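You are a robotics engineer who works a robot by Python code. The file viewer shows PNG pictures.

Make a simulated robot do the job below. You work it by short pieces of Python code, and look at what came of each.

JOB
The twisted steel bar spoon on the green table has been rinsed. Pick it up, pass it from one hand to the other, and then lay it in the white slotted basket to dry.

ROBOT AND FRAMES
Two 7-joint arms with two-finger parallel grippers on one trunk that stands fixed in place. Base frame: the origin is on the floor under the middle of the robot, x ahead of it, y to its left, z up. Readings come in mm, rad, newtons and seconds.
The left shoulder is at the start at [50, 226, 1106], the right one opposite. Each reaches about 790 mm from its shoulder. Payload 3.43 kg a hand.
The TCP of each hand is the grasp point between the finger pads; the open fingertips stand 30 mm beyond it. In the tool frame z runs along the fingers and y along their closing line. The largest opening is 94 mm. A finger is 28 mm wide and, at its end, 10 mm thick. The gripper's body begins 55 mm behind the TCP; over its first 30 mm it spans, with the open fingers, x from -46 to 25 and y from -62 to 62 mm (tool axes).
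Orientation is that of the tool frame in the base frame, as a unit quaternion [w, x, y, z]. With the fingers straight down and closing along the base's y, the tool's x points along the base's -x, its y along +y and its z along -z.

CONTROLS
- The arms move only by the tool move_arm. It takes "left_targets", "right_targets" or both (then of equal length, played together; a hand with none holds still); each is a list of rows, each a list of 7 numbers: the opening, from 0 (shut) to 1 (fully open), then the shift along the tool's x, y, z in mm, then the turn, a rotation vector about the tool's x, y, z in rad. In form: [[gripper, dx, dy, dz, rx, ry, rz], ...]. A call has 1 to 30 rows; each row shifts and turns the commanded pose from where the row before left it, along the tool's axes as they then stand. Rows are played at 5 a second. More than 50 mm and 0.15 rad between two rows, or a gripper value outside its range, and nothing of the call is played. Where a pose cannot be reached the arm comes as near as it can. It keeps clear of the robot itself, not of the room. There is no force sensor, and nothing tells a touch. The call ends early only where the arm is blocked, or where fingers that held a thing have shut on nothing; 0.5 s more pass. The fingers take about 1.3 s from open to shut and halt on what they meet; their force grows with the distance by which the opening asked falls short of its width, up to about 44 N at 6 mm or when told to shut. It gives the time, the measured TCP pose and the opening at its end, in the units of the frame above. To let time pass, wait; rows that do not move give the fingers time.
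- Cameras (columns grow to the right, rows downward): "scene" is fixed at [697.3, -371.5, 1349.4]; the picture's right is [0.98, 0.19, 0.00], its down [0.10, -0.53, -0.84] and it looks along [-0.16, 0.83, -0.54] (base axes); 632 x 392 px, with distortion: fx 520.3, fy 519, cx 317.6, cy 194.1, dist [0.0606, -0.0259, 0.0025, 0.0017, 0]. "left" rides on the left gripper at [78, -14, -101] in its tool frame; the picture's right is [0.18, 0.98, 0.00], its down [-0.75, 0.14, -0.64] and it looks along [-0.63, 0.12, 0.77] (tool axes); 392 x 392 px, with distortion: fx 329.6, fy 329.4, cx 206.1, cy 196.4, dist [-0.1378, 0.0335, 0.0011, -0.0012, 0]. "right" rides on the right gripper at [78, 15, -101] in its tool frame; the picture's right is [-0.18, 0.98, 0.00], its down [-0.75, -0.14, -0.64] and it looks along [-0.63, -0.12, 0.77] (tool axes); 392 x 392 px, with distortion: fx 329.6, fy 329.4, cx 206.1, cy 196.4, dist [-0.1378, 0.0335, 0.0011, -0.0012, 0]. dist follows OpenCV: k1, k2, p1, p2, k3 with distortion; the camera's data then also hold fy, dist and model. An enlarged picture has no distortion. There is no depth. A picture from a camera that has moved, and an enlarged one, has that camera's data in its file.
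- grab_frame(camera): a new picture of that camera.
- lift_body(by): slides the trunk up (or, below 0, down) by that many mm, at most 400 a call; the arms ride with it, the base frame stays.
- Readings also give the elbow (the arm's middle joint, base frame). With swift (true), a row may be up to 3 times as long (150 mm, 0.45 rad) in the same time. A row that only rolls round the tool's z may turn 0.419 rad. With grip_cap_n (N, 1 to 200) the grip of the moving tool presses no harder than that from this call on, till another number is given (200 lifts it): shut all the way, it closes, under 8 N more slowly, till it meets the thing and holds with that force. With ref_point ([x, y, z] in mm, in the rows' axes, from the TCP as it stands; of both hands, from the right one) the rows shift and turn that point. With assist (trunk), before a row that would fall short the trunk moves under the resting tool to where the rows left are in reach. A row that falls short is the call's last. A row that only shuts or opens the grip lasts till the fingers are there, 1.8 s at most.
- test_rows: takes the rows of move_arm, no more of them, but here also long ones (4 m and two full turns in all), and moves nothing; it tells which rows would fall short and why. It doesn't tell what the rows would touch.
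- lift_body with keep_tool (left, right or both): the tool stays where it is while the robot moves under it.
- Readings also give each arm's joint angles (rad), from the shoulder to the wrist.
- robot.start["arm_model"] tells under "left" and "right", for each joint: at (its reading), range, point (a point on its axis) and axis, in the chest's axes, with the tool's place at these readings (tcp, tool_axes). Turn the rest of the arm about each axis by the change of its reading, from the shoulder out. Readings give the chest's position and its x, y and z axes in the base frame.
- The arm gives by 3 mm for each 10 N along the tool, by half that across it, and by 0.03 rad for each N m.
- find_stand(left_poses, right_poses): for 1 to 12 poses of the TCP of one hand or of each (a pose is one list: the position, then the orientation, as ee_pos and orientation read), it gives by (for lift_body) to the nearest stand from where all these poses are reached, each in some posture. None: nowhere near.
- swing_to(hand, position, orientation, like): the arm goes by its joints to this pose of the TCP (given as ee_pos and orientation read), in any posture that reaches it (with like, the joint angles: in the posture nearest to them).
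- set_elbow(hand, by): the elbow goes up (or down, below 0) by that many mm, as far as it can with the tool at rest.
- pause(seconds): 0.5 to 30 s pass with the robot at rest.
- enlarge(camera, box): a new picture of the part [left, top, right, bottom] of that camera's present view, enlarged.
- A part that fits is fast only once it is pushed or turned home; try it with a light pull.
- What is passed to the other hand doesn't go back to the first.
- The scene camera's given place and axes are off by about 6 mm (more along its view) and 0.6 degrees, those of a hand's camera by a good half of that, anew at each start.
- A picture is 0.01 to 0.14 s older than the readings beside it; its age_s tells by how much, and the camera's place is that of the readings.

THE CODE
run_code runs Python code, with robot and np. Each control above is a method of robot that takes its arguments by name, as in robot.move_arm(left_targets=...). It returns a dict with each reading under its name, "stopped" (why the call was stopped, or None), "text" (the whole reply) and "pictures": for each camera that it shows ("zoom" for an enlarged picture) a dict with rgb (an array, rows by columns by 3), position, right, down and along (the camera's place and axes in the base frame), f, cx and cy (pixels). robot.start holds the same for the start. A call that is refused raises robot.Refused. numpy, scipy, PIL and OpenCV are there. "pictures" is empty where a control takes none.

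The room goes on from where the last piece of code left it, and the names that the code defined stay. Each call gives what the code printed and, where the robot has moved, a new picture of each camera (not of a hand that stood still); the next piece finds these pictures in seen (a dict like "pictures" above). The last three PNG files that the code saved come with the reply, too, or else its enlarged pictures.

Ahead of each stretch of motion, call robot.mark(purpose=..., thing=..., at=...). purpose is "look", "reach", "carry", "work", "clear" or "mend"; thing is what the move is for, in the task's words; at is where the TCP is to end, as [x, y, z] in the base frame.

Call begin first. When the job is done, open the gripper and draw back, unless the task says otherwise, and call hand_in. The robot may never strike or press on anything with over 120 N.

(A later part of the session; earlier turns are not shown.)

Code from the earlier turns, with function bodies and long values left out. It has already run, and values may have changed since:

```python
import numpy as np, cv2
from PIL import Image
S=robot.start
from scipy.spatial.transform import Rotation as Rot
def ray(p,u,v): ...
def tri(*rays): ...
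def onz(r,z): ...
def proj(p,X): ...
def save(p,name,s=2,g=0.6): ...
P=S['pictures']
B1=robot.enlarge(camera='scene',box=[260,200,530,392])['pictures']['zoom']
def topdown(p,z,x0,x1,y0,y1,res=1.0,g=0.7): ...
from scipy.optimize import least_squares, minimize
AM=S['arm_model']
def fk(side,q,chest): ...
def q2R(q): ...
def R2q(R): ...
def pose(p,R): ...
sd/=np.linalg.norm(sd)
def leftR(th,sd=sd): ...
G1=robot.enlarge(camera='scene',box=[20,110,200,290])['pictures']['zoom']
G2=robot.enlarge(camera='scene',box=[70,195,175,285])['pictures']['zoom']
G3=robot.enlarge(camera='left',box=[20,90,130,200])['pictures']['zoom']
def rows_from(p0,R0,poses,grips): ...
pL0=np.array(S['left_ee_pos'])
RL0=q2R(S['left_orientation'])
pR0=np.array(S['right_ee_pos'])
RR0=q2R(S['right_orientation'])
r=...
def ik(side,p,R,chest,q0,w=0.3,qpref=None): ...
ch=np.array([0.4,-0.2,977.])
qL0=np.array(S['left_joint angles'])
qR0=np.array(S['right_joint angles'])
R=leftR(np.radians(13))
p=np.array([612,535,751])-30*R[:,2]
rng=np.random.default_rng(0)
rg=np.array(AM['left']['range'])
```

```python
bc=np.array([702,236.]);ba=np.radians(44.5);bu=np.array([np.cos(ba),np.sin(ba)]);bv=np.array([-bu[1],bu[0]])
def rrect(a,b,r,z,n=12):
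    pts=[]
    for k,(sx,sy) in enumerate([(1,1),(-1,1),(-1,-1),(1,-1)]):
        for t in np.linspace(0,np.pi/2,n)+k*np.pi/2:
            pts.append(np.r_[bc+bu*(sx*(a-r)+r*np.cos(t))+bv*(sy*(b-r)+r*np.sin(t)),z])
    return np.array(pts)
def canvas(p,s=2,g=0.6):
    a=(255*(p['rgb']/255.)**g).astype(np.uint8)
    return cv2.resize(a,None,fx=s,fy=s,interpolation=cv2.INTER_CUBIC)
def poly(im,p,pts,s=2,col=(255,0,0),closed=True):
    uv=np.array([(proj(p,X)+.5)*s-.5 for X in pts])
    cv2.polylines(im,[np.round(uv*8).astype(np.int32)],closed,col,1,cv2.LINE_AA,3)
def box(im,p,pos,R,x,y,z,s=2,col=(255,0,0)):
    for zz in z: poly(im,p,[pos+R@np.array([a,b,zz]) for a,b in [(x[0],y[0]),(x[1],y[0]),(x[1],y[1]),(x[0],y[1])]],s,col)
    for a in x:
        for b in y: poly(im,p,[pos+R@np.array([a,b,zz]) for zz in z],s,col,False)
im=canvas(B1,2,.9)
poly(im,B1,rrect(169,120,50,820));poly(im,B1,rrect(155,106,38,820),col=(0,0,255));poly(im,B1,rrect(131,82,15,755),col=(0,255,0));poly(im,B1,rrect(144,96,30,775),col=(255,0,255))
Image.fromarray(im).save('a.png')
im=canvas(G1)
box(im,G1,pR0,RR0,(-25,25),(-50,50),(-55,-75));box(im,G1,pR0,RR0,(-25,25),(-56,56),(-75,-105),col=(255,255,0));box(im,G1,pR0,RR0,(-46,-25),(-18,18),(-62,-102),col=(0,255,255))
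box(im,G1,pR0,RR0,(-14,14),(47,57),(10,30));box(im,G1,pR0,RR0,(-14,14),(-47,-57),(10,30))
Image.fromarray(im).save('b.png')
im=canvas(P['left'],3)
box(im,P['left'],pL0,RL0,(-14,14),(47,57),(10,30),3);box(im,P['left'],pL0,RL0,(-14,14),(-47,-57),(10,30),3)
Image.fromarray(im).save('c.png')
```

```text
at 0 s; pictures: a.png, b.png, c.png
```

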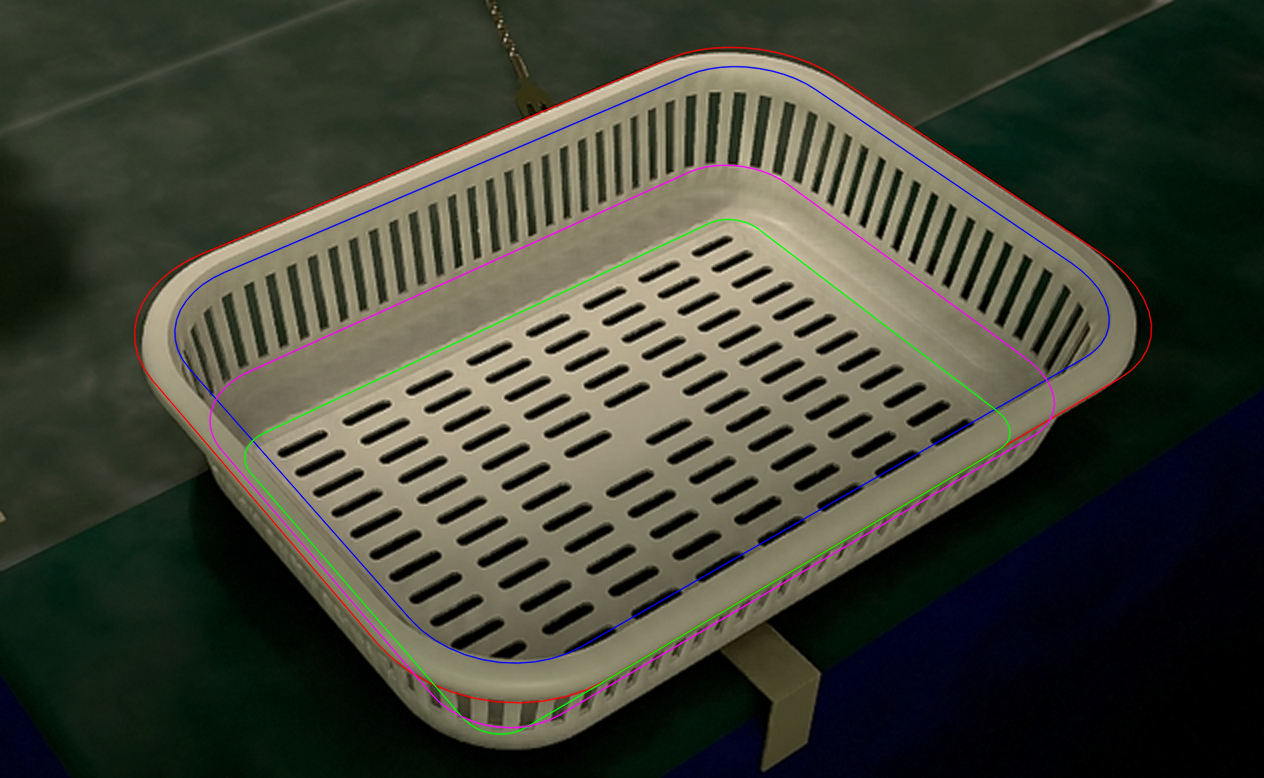

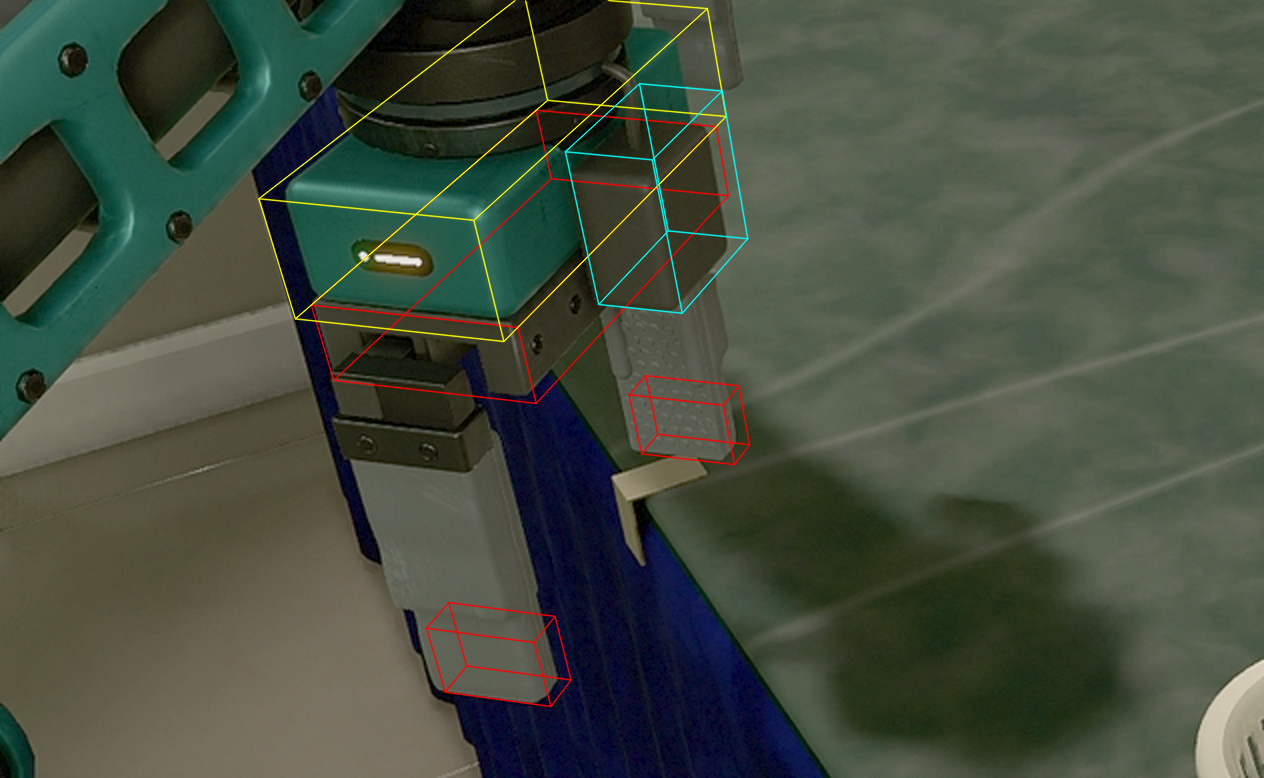

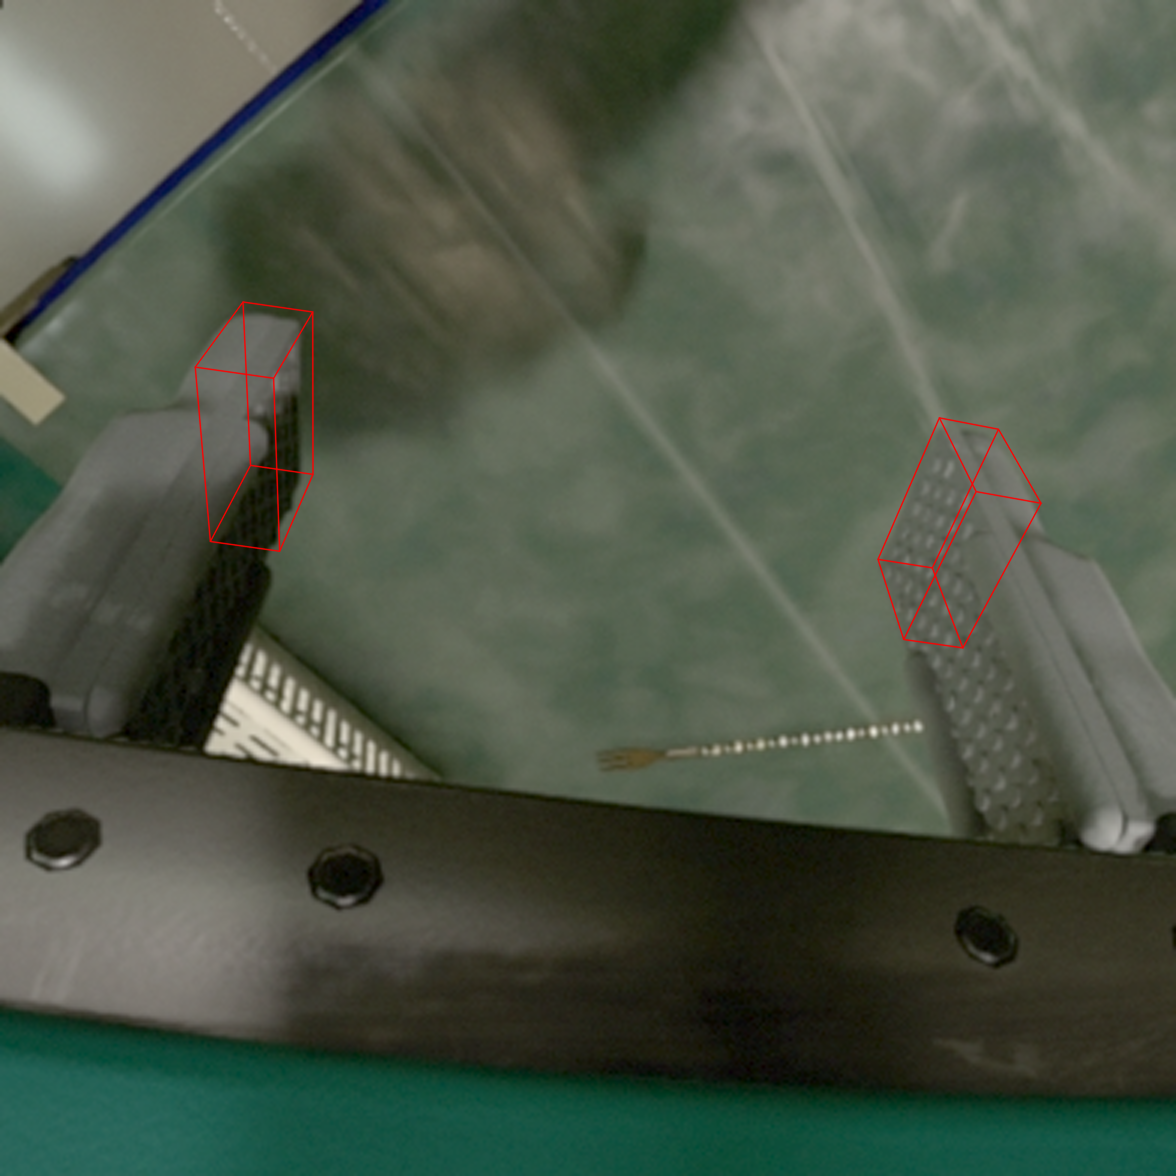

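```python
def sdbox(Pt,x,y,z):
    c=np.array([np.mean(x),np.mean(y),np.mean(z)]);h=np.abs(np.array([x[1]-x[0],y[1]-y[0],z[1]-z[0]]))/2
    d=np.abs(Pt-c)-h
    return np.linalg.norm(np.maximum(d,0),axis=1)+np.minimum(d.max(1),0)
def hand_d(Pw,p,R,w=20,camy=15):
    Pt=(Pw-p)@R
    ds=[sdbox(Pt,(-14,14),(-w/2-10,w/2+10),(10,30)),sdbox(Pt,(-16,16),(-w/2-17,w/2+17),(-55,10)),sdbox(Pt,(-25,25),(-54,54),(-55,-105)),sdbox(Pt,(-46,-25),(-18,18),(-60,-102)),sdbox(Pt,(-38,38),(-38,38),(-103,-160)),np.linalg.norm(Pt-[78,camy,-101],axis=1)-18,sdbox(Pt,(25,78),(camy-12,camy+12),(-92,-115))]
    return np.array([d.min() for d in ds])
def dense(pts,st=2):
    out=[]
    for a,b in zip(pts,np.roll(pts,-1,0)):
        n=max(1,int(np.linalg.norm(b-a)/st));out+=[a+(b-a)*k/n for k in range(n)]
    return np.array(out)
def mkbasket():
    return np.vstack([dense(rrect(*a)) for a in [(168,120,58,819),(162,113,52,823),(154,106,45,822),(151,103,42,808),(148,100,40,792),(144,96,36,775),(139,91,32,761)]])
BK=mkbasket()
def sdrr(X,a,b,r):
    d=np.abs([(X[:2]-bc)@bu,(X[:2]-bc)@bv])-[a-r,b-r]
    return np.linalg.norm(np.maximum(d,0))+min(d.max(),0)-r
def rightR(az,tilt,roll,flip):
    # az: spoon heading (fork->bowl); tilt: lean about the closing line; roll: about the spoon
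    f=np.array([np.cos(az),np.sin(az),0]);dn=Rot.from_rotvec(f*roll).apply([0,0,-1.])
    z=dn*np.cos(tilt)+f*np.sin(tilt);x=-f*np.cos(tilt)+dn*np.sin(tilt)
    if flip:x=-x
    return np.stack([x,np.cross(z,x),z],1)
shR=np.array([50.4,-225.8,977])
def plan_place(s,flip,az0,reach=591,clr=7,zg=19,rollmax=.35):
    def un(v):
        G=v[:3];R=rightR(v[3]/100,v[4]/100,v[5]/100,flip);return G,R,G-zg*R[:,2],np.array([np.cos(v[3]/100),np.sin(v[3]/100),0])
    def con(v):
        G,R,p,f=un(v)
        low=min((p+R@np.array([a,b,30]))[2] for a in(-14,14) for b in(-20,20))
        return np.r_[hand_d(BK,p,R)-clr,reach-np.linalg.norm(p-190*R[:,2]-shR),-sdrr(G-s*f,134,82,35),-sdrr(G+(262-s)*f,134,82,35),low-758]
    r=minimize(lambda v:v[2]+0.002*v[5]**2,[645,190,800,az0*100,70,0],constraints={'type':'ineq','fun':con},bounds=[(None,None)]*5+[(-rollmax*100,rollmax*100)],method='SLSQP',options=dict(eps=.05,maxiter=200))
    return r.x[:3],np.degrees(r.x[3:]/100),con(r.x).round(1)
for flip in (0,1):
  for s_ in (20,58,75,100,130):
    for az0 in (.3,.78,1.2):
        print(flip,s_,*plan_place(s_,flip,az0))
```

```text
0 20 [613.983 190.48  781.171] [25.283 32.803 -0.95 ] [20.8 -0.   0.  44.6 38.  27.1 26.8  0.  20.4  0.   6. ]
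0 20 [603.534 183.346 781.457] [39.658 27.411 -7.745] [14.5 -0.   0.  44.7 47.8 43.4 37.1 -0.   6.9  0.   4.7]
0 20 [623.09  164.64  783.925] [37.704 28.967 -8.021] [15.7 -0.   0.  46.  45.3 42.6 36.4 -0.   7.8  0.   6.9]
0 58 [641.146 198.008 775.915] [42.397 41.487 -1.155] [46.4 15.1 -0.3 50.2 17.2 14.6  5.7 -0.   6.   0.2  0. ]
0 58 [641.676 197.915 776.158] [41.497 41.451 -1.875] [46.5 15.   0.  50.6 16.4 13.9  5.1  0.   6.4 -0.  -0. ]
0 58 [640.717 199.454 776.372] [39.792 41.333 -2.53 ] [46.4 14.9 -0.  51.1 15.4 12.6  4.1 -0.   6.9  0.   0. ]
0 75 [633.733 220.935 780.349] [39.817 44.546  4.612] [25.6 21.6  0.  53.8 12.4  5.3 -0.   0.   0.   6.9  3.1]
0 75 [633.646 221.019 780.333] [39.787 44.536  4.652] [25.5 21.6 -0.1 53.8 12.4  5.3 -0.   0.   0.   6.9  3.1]
0 75 [633.731 220.936 780.35 ] [39.81  44.544  4.613] [25.6 21.6  0.  53.8 12.4  5.3  0.   0.  -0.   6.9  3.1]
0 100 [665.954 204.435 819.303] [12.956 47.315 20.054] [68.9 31.8  8.1 69.7 30.  -0.   7.5  0.  -0.  -0.  37.8]
0 100 [665.949 204.44  819.304] [12.953 47.315 20.054] [68.9 31.8  8.1 69.7 30.  -0.   7.5 -0.  -0.   0.  37.8]
0 100 [650.191 236.236 830.596] [ 58.059  50.286 -20.054] [39.2 34.4 21.5 72.  33.4  0.   7.5  0.  -0.   0.  49. ]
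0 130 [701.516 214.965 851.692] [20.663 78.224 20.054] [66.  55.7  5.3 66.   0.   0.   2.3  0.  -0.  13.  71.9]
0 130 [701.516 214.965 851.692] [20.663 78.224 20.054] [66.  55.7  5.3 66.  -0.  -0.   2.3  0.  -0.  13.  71.9]
0 130 [658.198 274.488 878.516] [ 48.537  69.195 -20.054] [41.3 38.5 33.7 93.3 44.5 -0.  13.7  0.  -0.   0.  97.7]
1 20 [611.502 186.294 782.477] [29.168 31.144 -3.531] [18.1  0.   0.   0.  42.1 94.  64.3 -0.  15.3  0.   6.6]
1 20 [ 664.737  117.914 1033.157] [3319.877 8782.414   20.054] [186.8 131.3  78.1  80.9  43.7 154.6 117.9  -0.    0.   -0.  268.5]
1 20 [631.876  65.008 760.982] [-206.455  261.259   20.054] [  -0.2   -0.1   -0.    16.5   21.7  101.1   66.2   -3.2  -43.4 -150.3
  -15.3]
1 58 [626.993 192.766 792.733] [13.935 33.702 12.612] [31.3  5.7  0.  -0.  43.7 91.3 62.2 -0.  -0.   0.  13.9]
1 58 [618.004 212.51  794.653] [37.319 37.216 -1.508] [ 26.   19.9   7.2  -0.   41.3 108.2  74.7  -0.   -0.    8.   18.9]
1 58 [632.892 194.466 796.878] [ 61.052  35.82  -13.652] [ 40.1  12.4   0.   -0.   42.6 108.4  74.7  -0.    0.   -0.   17.5]
1 75 [642.827 197.483 801.981] [13.611 39.107 14.535] [47.8 16.4  0.  -0.  38.8 97.9 66.4 -0.  -0.   0.  22.2]
1 75 [642.658 219.617 799.047] [36.014 46.599 -7.612] [ 40.1  29.2   1.   -0.   20.7 110.   74.   -0.    6.    2.9  20.8]
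1 75 [635.605 227.273 797.964] [40.146 45.791 -3.52 ] [ 29.5  24.4   0.   -0.   24.6 109.9  74.2  -0.    5.7   1.   21.1]
1 100 [664.984 209.529 805.541] [16.578 50.029 16.437] [61.8 27.5  0.  -0.  14.9 95.2 60.1 -0.   0.  13.2 24.8]
1 100 [652.971 236.625 802.435] [38.59  54.898 -3.758] [ 36.4  29.2   1.   -0.    9.2 106.6  71.1  -0.    0.    7.4  25.4]
1 100 [652.053 237.596 802.315] [38.73  54.829 -3.556] [ 35.   28.    0.   -0.    9.3 106.6  71.1   0.    0.    7.3  25.3]
1 130 [691.14  228.042 842.361] [22.424 74.032 20.054] [73.3 55.5  4.8  9.7 -0.1 96.7 61.6 -0.   0.  25.  62. ]
1 130 [675.934 255.134 845.258] [36.041 80.265  3.798] [ 46.3  35.2  10.1  14.    0.  101.3  64.   -0.   -0.    8.6  70.3]
1 130 [671.714 260.62  845.303] [39.102 80.39  -2.997] [ 41.   31.2   3.8  14.4   0.  103.6  66.8   0.   -0.    6.9  70.6]
at 0 s; pictures: none, as the robot has not moved
```

```python
A1=robot.enlarge(camera='left',box=[193,218,258,283])['pictures']['zoom']
A2=robot.enlarge(camera='left',box=[248,212,313,277])['pictures']['zoom']
A3=robot.enlarge(camera='scene',box=[305,159,410,224])['pictures']['zoom']
A4=robot.enlarge(camera='left',box=[170,140,310,280])['pictures']['zoom']
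A5=robot.enlarge(camera='scene',box=[250,140,440,258])['pictures']['zoom']
save(A1,'a.png',3,0.5);save(A2,'b.png',3,0.5);save(A3,'c.png',2.5,0.5)
```

```text
at 0 s; pictures: a.png, b.png, c.png
```

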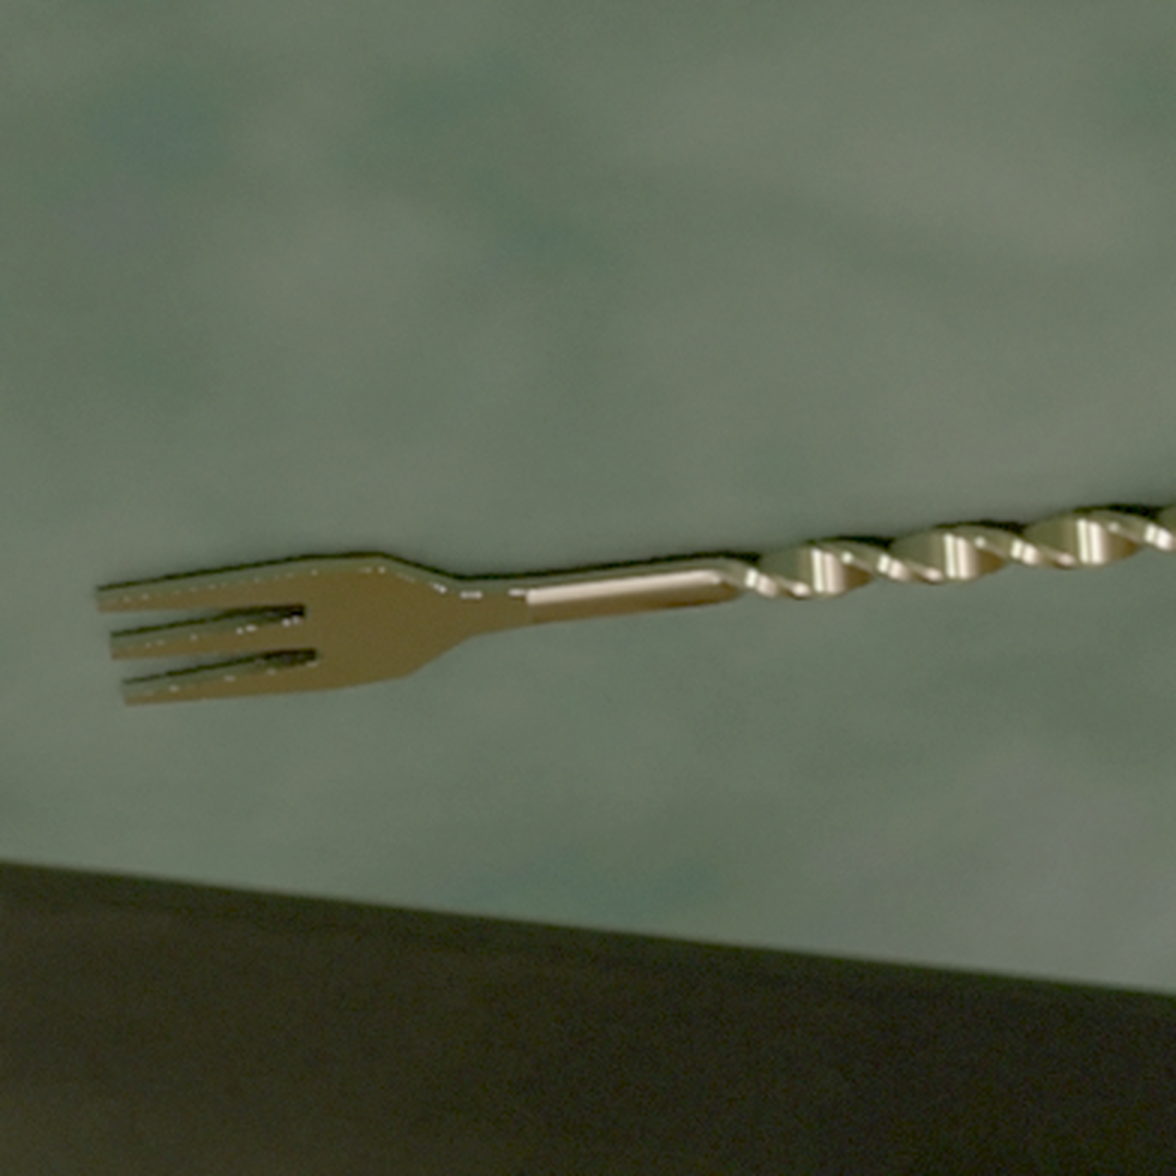

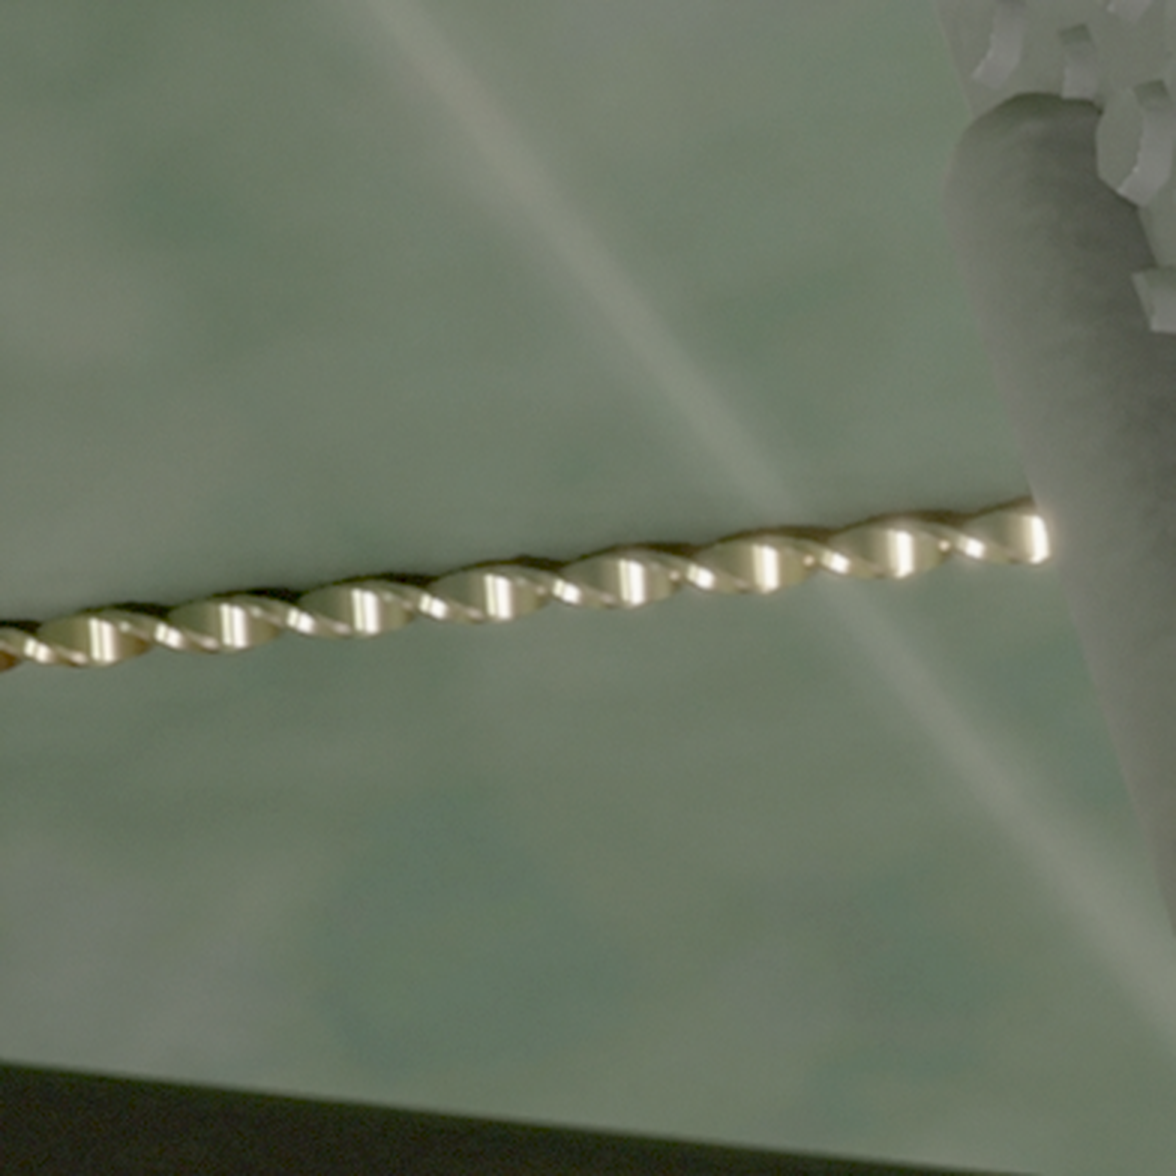

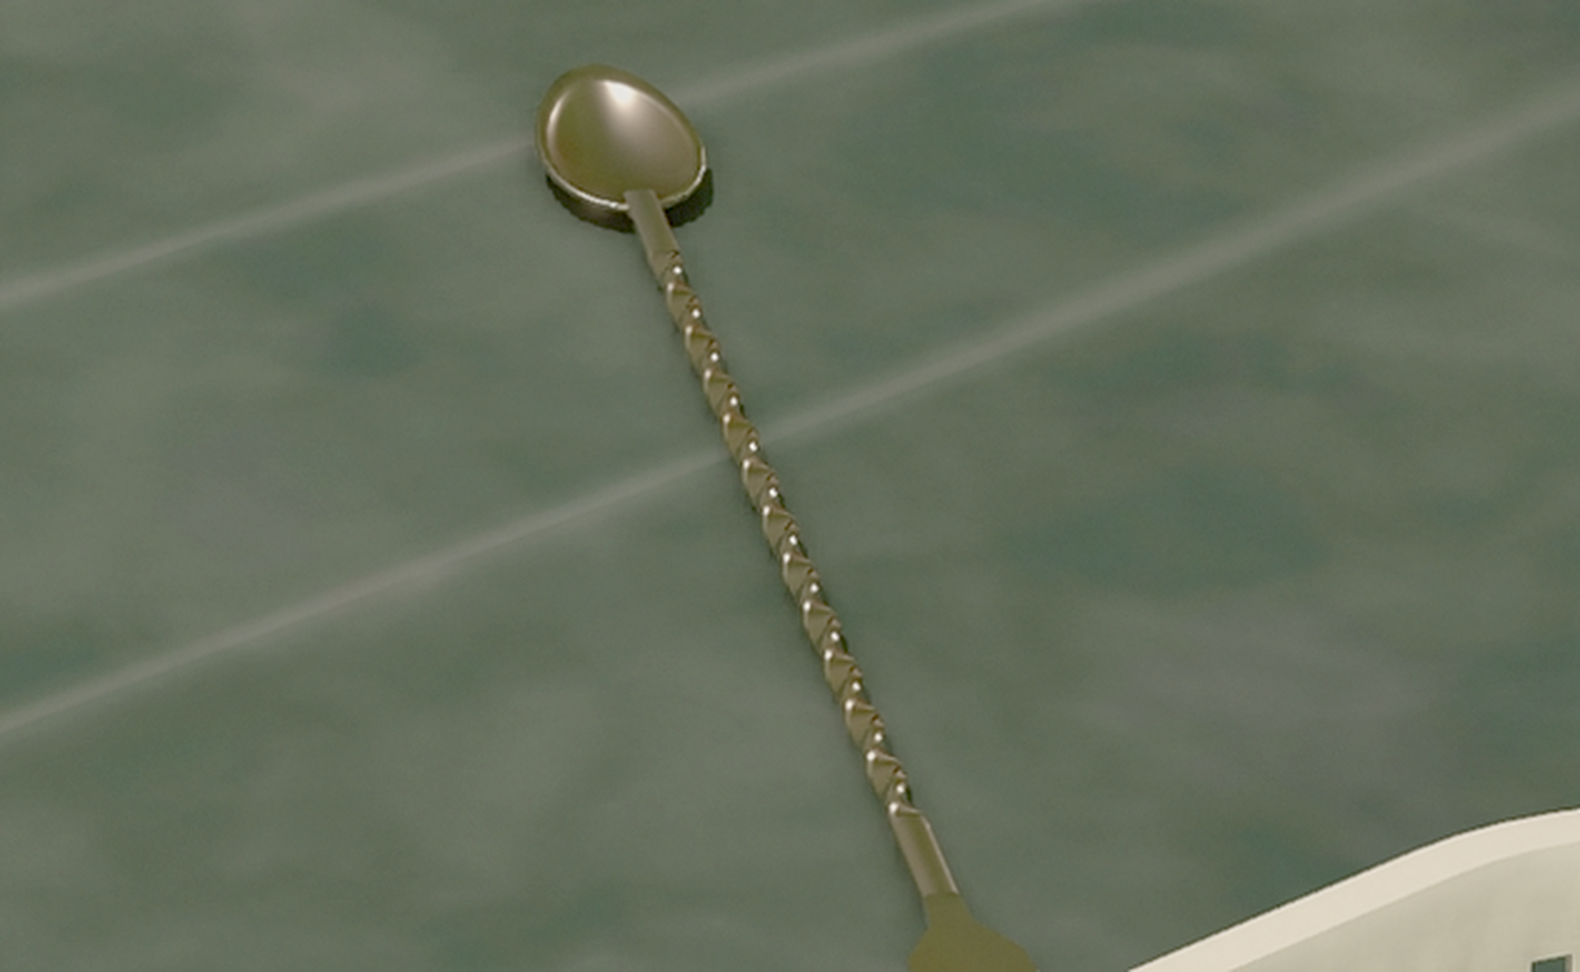

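```python
nn=np.array([sd[1],-sd[0],0])
tipF=np.array([651.5,432.7,753])
g=tipF+128*sd
Rpre=leftR(np.radians(7));ppre=g-30*nn+[0,0,60]-30*Rpre[:,2]
ch=np.array([0.4,-0.2,976.])
qpre,e=ik('left',ppre,Rpre,ch,[1.6,0.8,-1.5,0.6,1.5,-1.5,-1.5])
print(ppre,qpre,e,np.linalg.norm(ppre-190*Rpre[:,2]-[50.4,225.4,976]))
for t in np.linspace(0,1,11):
    p,R,pts=fk('left',qL0+(qpre-qL0)*t,ch);print(round(t,1),p.round(),R[:,2].round(2),pts[3].round())
print()
for q3 in (-1.2,-0.9,-0.6):
  qq,e=ik('left',ppre,Rpre,ch,[1.4,0.8,q3,0.6,-q3,-1.5,-1.5],w=np.array([0,0,1,0,0,0,0]))
  print(qq,e)
  for t in np.linspace(0,1,6):
    p,R,pts=fk('left',qL0+(qq-qL0)*t,ch);print(round(t,1),p.round(),R[:,2].round(2),pts[3].round())
```

```text
[574.601 540.419 842.776] [ 1.665  0.769 -1.511  0.455  1.482 -1.564 -1.525] 0.00039539134133119213 591.3975284830244
0.0 [310. 381. 886.] [ 0.  0. -1.] [  59.  526. 1025.]
0.1 [341. 410. 877.] [ 0.05 -0.11 -0.99] [ 64. 529. 996.]
0.2 [371. 435. 861.] [ 0.08 -0.2  -0.98] [ 76. 529. 970.]
0.3 [401. 455. 840.] [ 0.1  -0.27 -0.96] [ 96. 525. 949.]
0.4 [430. 469. 816.] [ 0.11 -0.32 -0.94] [121. 519. 933.]
0.5 [459. 477. 795.] [ 0.11 -0.33 -0.94] [149. 509. 925.]
0.6 [488. 483. 779.] [ 0.1  -0.32 -0.94] [180. 496. 924.]
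0.7 [514. 490. 773.] [ 0.09 -0.27 -0.96] [210. 481. 932.]
0.8 [539. 501. 780.] [ 0.09 -0.2  -0.98] [238. 463. 947.]
0.9 [560. 518. 802.] [ 0.09 -0.09 -0.99] [263. 444. 970.]
1.0 [575. 540. 843.] [ 0.11  0.04 -0.99] [282. 422. 999.]

[ 1.586  0.756 -1.2    0.455  1.226 -1.623 -1.538] 3.106957748588902e-13
0.0 [310. 381. 886.] [ 0.  0. -1.] [  59.  526. 1025.]
0.2 [377. 445. 874.] [ 0.13 -0.16 -0.98] [ 76. 529. 970.]
0.4 [436. 490. 839.] [ 0.19 -0.24 -0.95] [120. 519. 932.]
0.6 [494. 511. 805.] [ 0.18 -0.24 -0.95] [178. 496. 921.]
0.8 [543. 521. 799.] [ 0.14 -0.15 -0.98] [238. 463. 940.]
1.0 [575. 540. 843.] [ 0.11  0.04 -0.99] [284. 420. 987.]
[ 1.518  0.728 -0.9    0.455  0.97  -1.676 -1.565] 5.941429421172651e-13
0.0 [310. 381. 886.] [ 0.  0. -1.] [  59.  526. 1025.]
0.2 [382. 454. 886.] [ 0.18 -0.11 -0.98] [ 77. 529. 970.]
0.4 [442. 511. 861.] [ 0.26 -0.16 -0.95] [120. 518. 930.]
0.6 [497. 537. 830.] [ 0.26 -0.16 -0.95] [178. 495. 916.]
0.8 [545. 541. 817.] [ 0.2  -0.1  -0.98] [239. 460. 932.]
1.0 [575. 540. 843.] [ 0.11  0.04 -0.99] [288. 416. 976.]
[ 1.465  0.684 -0.6    0.455  0.7   -1.722 -1.607] 1.8724518691467917e-12
0.0 [310. 381. 886.] [ 0.  0. -1.] [  59.  526. 1025.]
0.2 [388. 463. 900.] [ 0.24 -0.07 -0.97] [ 77. 529. 968.]
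0.4 [446. 531. 885.] [ 0.34 -0.08 -0.94] [121. 517. 927.]
0.6 [498. 564. 854.] [ 0.33 -0.08 -0.94] [181. 493. 911.]
0.8 [544. 562. 834.] [ 0.25 -0.05 -0.97] [243. 456. 925.]
1.0 [575. 540. 843.] [ 0.11  0.04 -0.99] [293. 409. 967.]
at 0 s; pictures: none, as the robot has not moved
```

```python
Rpre=leftR(np.radians(8));ppre=g-30*nn+[0,0,58]-30*Rpre[:,2]
qq,e=ik('left',ppre,Rpre,ch,[1.5,0.8,-1.25,0.6,1.25,-1.5,-1.5],w=np.array([0,0,1,0,0,0,0]));print(qq)
hi=ppre+[0,0,131]
robot.mark(purpose='reach',thing='twisted steel bar spoon',at=[float(v) for v in hi])
r=robot.swing_to(hand='left',position=[float(v) for v in hi],orientation=R2q(Rpre),like=[float(v) for v in qq])
print(r['text'],hi,R2q(Rpre))
C0=robot.grab_frame(camera='left')['pictures']['left'];rC=r
print(proj(C0,tipF),proj(C0,tipF+200*sd))
save(C0,'a.png',2.5,.6)
```

```text
[ 1.581  0.796 -1.25   0.529  1.278 -1.601 -1.499]
t: 3.3
left_ee_pos: [574.3, 539.4, 973.5]
left_orientation: [0.041, 0.567, 0.821, 0.056]
left_width: 94.0
left_joint angles: [1.58, 0.791, -1.23, 0.52, 1.265, -1.609, -1.506]
left_elbow: [277.2, 431.3, 1115.7]
right_ee_pos: [405.8, 55.6, 1014.6]
right_orientation: [0.0, 0.0, 1.0, -0.001]
right_width: 94.3
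right_joint angles: [1.627, 0.056, -1.318, 1.499, -1.531, 1.831, -1.684]
right_elbow: [352.6, -219.9, 1128.5]
trunk travel left (down, up): [-133.0, 133.0]
chest position: [0.4, -0.3, 1107.4]
chest axes: [[1.0, 0.0, 0.0], [0.0, 1.0, 0.0001], [0.0, -0.0001, 1.0]] [574.116 540.234 971.708] [0.039615424506058546, 0.5665269644791102, 0.8210853992666476, 0.05741588430408103]
[189.37  152.642] [226.455 -45.479]
at 3 s; pictures: scene, left, a.png
```

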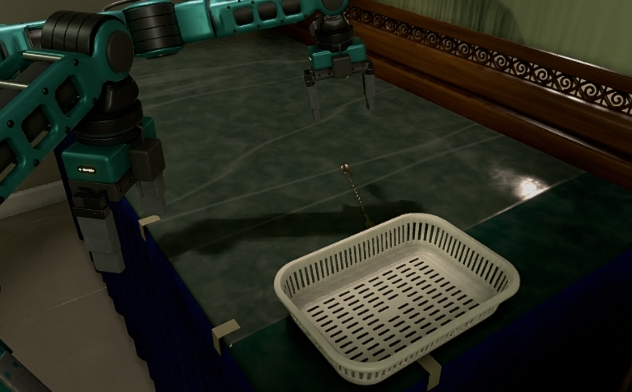

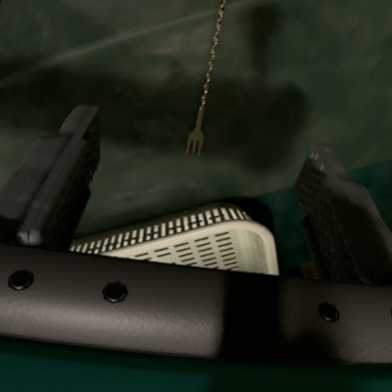

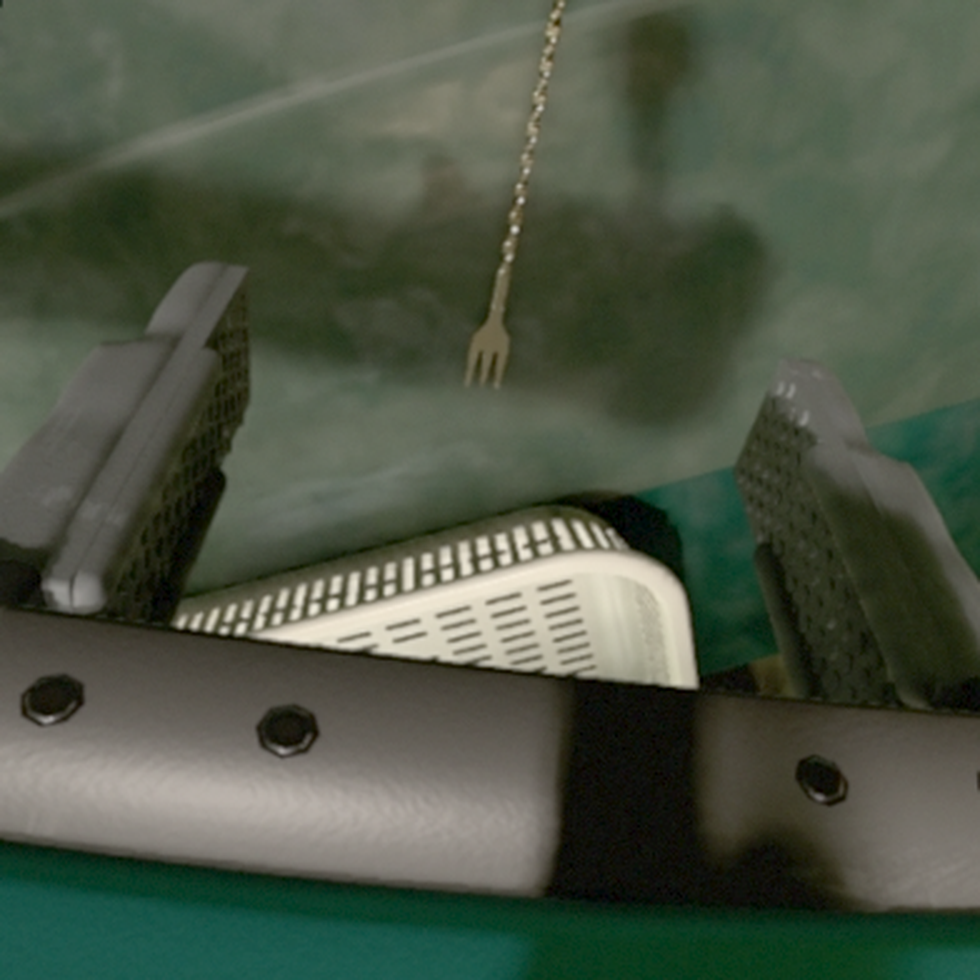

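```python
C1=robot.enlarge(camera='left',box=[160,92,230,162])['pictures']['zoom']
C2=robot.enlarge(camera='left',box=[150,0,270,120])['pictures']['zoom']
C3=robot.enlarge(camera='left',box=[160,175,290,305])['pictures']['zoom']
C4=robot.enlarge(camera='left',box=[100,0,300,200])['pictures']['zoom']
C5=robot.enlarge(camera='scene',box=[280,50,400,125])['pictures']['zoom']
robot.mark(purpose='reach',thing='twisted steel bar spoon',at=[float(v) for v in ppre])
r=robot.lift_body(by=-131);rD=r
print(r['text'])
D0=robot.grab_frame(camera='left')['pictures']['left']
u,v=proj(D0,tipF+25*sd+4*nn);print(u,v)
D1=robot.enlarge(camera='left',box=[int(u-45),int(v-50),int(u+45),int(v+40)])['pictures']['zoom']
save(C1,'a.png',3,.5);save(D1,'b.png',3,.5);save(C3,'c.png',3,.8)
```

```text
t: 5.6
left_ee_pos: [574.1, 540.6, 841.9]
left_orientation: [0.04, 0.567, 0.821, 0.057]
left_width: 94.0
left_joint angles: [1.583, 0.792, -1.257, 0.522, 1.285, -1.597, -1.501]
left_elbow: [276.7, 429.0, 983.9]
right_ee_pos: [404.6, 56.7, 885.3]
right_orientation: [0.0, 0.0, 1.0, -0.001]
right_width: 94.3
right_joint angles: [1.623, 0.056, -1.318, 1.501, -1.536, 1.831, -1.686]
right_elbow: [352.4, -225.1, 1000.1]
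trunk travel left (down, up): [-2.0, 264.0]
chest position: [-1.0, -1.8, 977.5]
chest axes: [[1.0, 0.0, 0.0], [0.0, 1.0, 0.0], [0.0, 0.0, 1.0]]
213.6260730060171 218.03881133460126
at 6 s; pictures: scene, right, left, a.png, b.png, c.png
```

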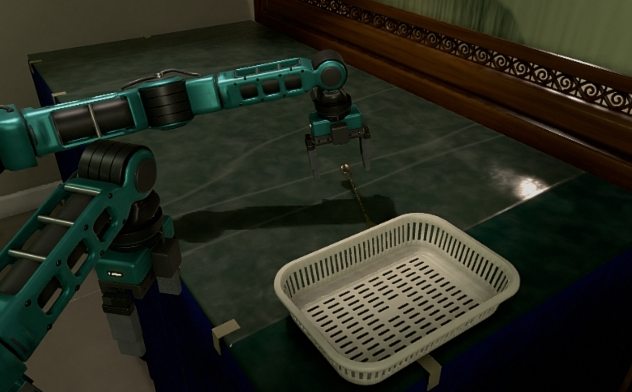

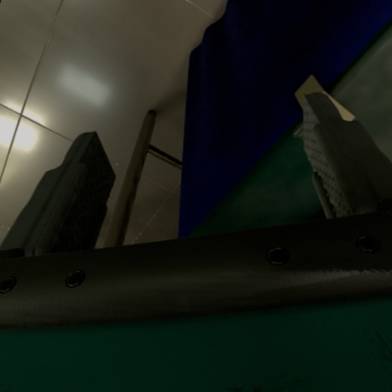

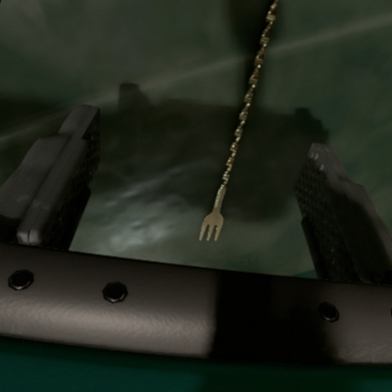

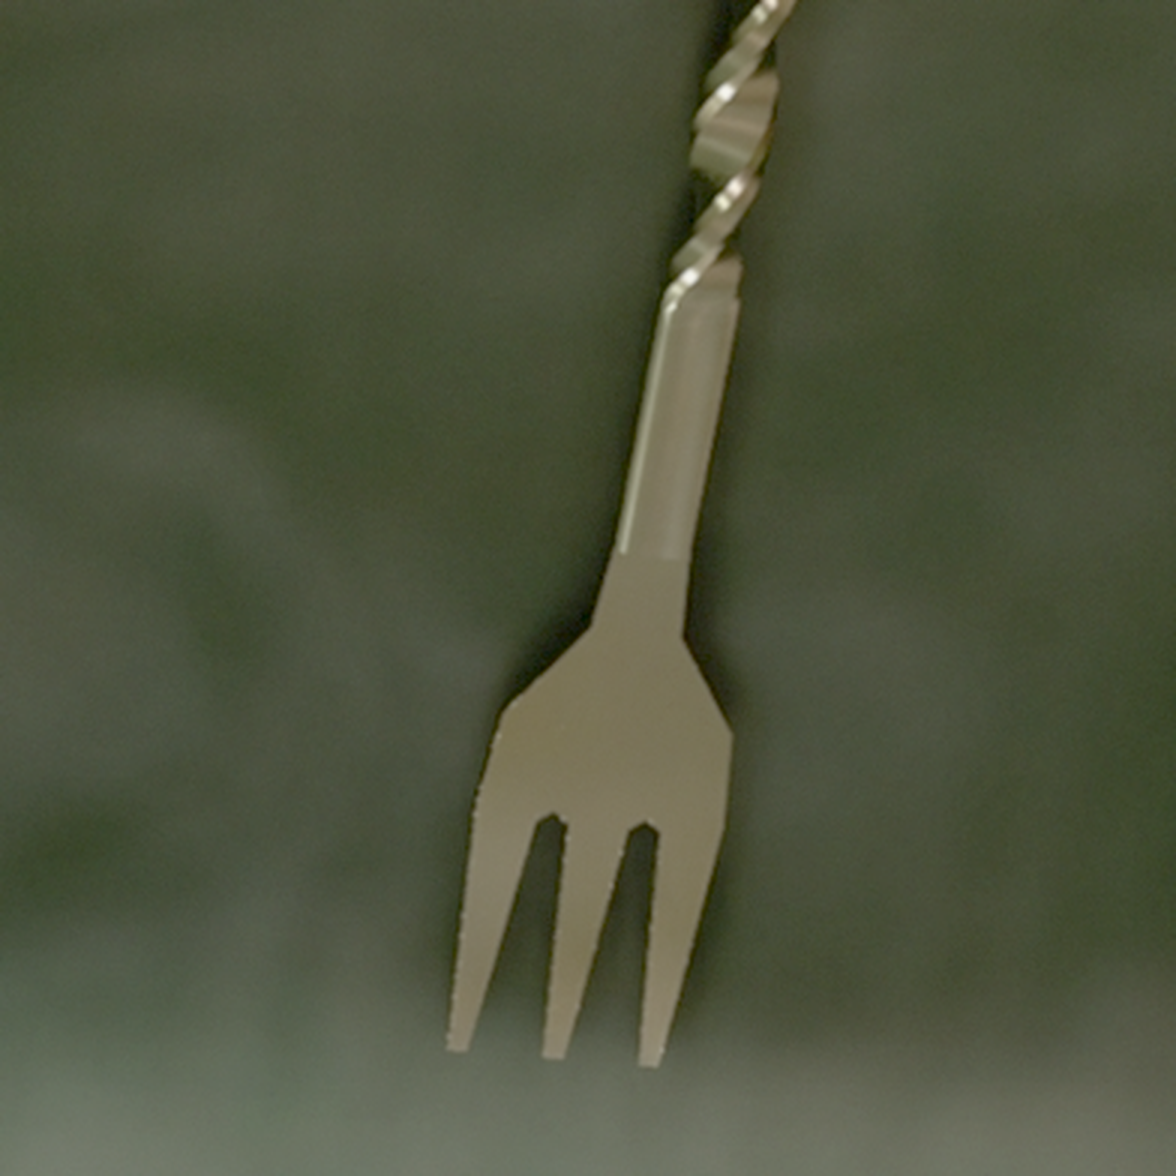

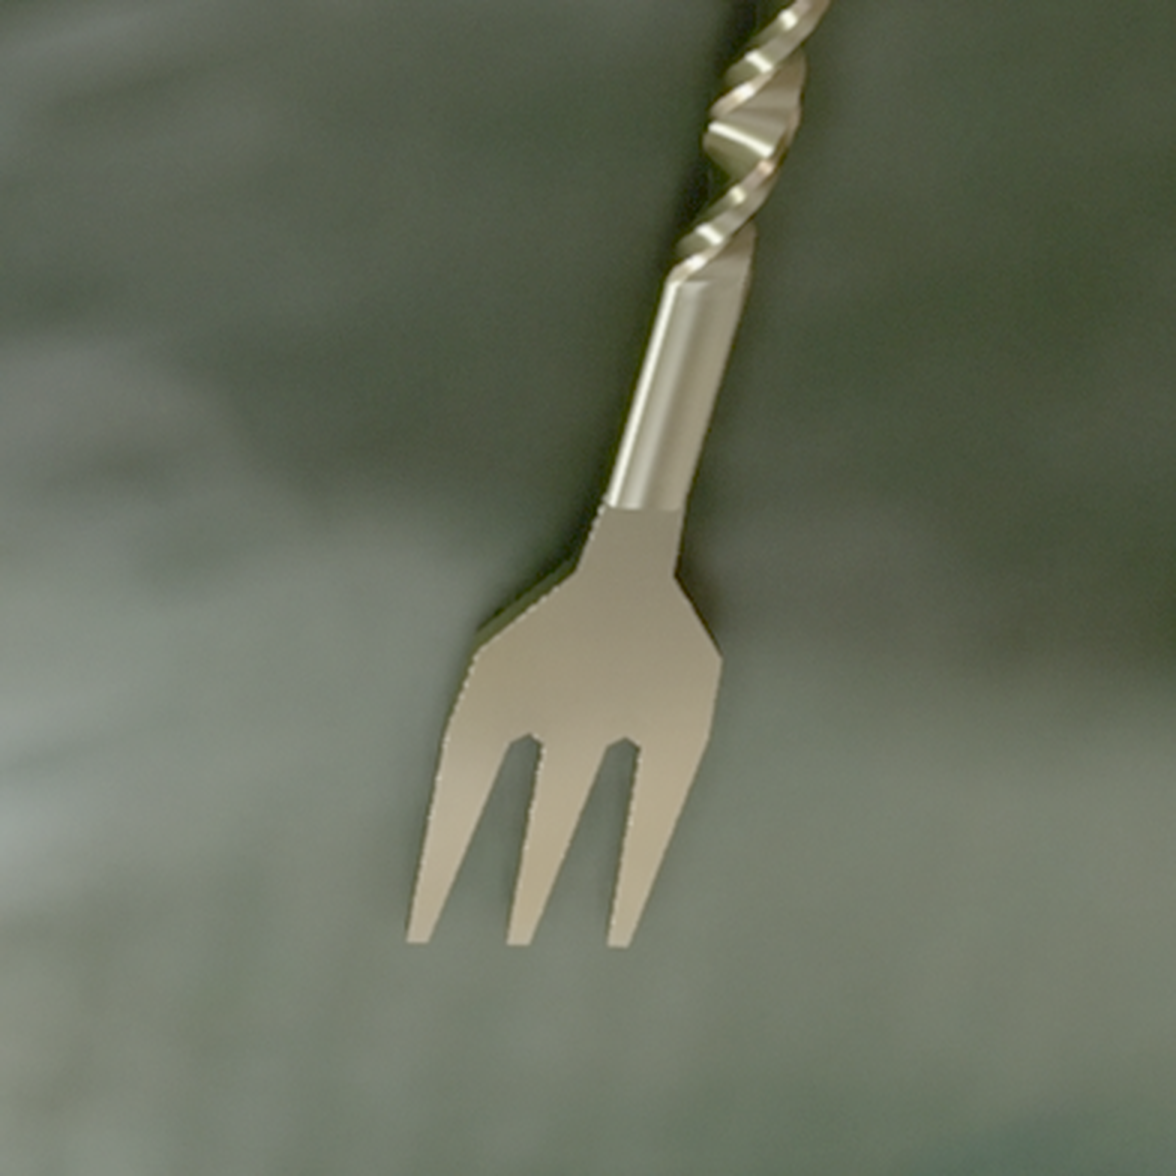

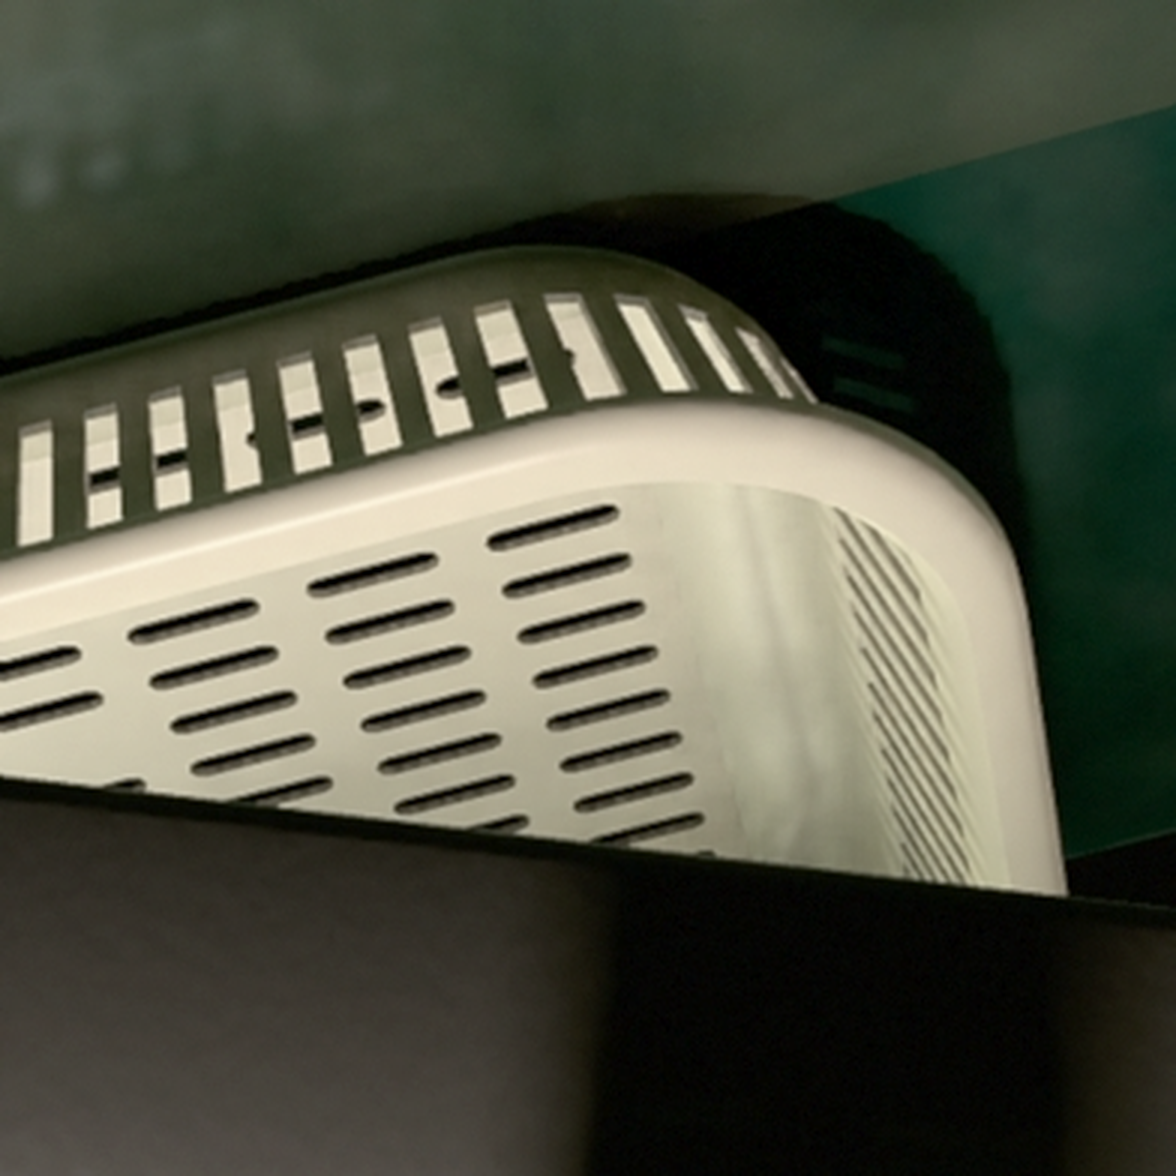

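```python
def px(u,v,s): return ((u+.5)/s-.5,(v+.5)/s-.5)
FP=dict(tip=((113,652),(553,1058),(518,945)),n1=((305,610),(552,813),(527,734)),n2=((318,656),(644,822),(626,737)),neck=((528,609),(654,556),(644,509)),s1=((385,570),(503,716),(477,654)),s2=((415,677),(733,737),(722,659)))
for k,(a,c,d) in FP.items():
    ra,rc,rd=ray(A1,*px(*a,3)),ray(C1,*px(*c,3)),ray(D1,*px(*d,3))
    print(k,tri(ra,rc,rd),tri(rc,rd),tri(ra,rd)[0])
F1=robot.enlarge(camera='left',box=[45,92,145,192])['pictures']['zoom']
F2=robot.enlarge(camera='left',box=[270,130,370,230])['pictures']['zoom']
D2=robot.enlarge(camera='left',box=[180,0,330,150])['pictures']['zoom']
save(F1,'a.png',3,.45);save(F2,'b.png',3,.45);save(D2,'c.png',3,.5)
```

```text
tip (array([655.027, 433.623, 755.276]), [0.3473914306648595, 0.6749631737795518, 0.35213350076740535]) (array([656.713, 431.453, 752.476]), [0.077744994669888, 0.07774499466990169]) [654.846 433.925 755.154]
n1 (array([645.445, 450.481, 754.991]), [0.2940313448739958, 0.387082502882937, 0.5651618823569741]) (array([646.782, 448.725, 752.151]), [0.07793273367785943, 0.07793273367772773]) [645.453 450.657 754.862]
n2 (array([651.355, 452.868, 755.216]), [0.33411256449984694, 0.4479135921768869, 0.6342971892030775]) (array([652.902, 450.959, 752.079]), [0.13661901527715356, 0.13661901527724082]) [651.409 453.069 755.041]
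neck (array([641.289, 470.681, 755.569]), [0.18146775475358898, 0.478111534720672, 0.3887027940970022]) (array([642.659, 469.114, 752.903]), [0.06925833783026852, 0.06925833783040118]) [641.006 470.874 755.608]
s1 (array([638.042, 456.263, 756.003]), [0.33212637644871124, 0.7177533317182276, 0.43268630135942254]) (array([639.839, 453.956, 752.545]), [0.009446837433244063, 0.009446837433177795]) [637.773 456.58  755.942]
s2 (array([652.588, 462.001, 755.966]), [0.44048220285297285, 0.8921115426071832, 0.502839275827146]) (array([654.998, 459.339, 751.86 ]), [0.05520189632449698, 0.05520189632471209]) [652.227 462.39  755.903]
at 6 s; pictures: a.png, b.png, c.png
```

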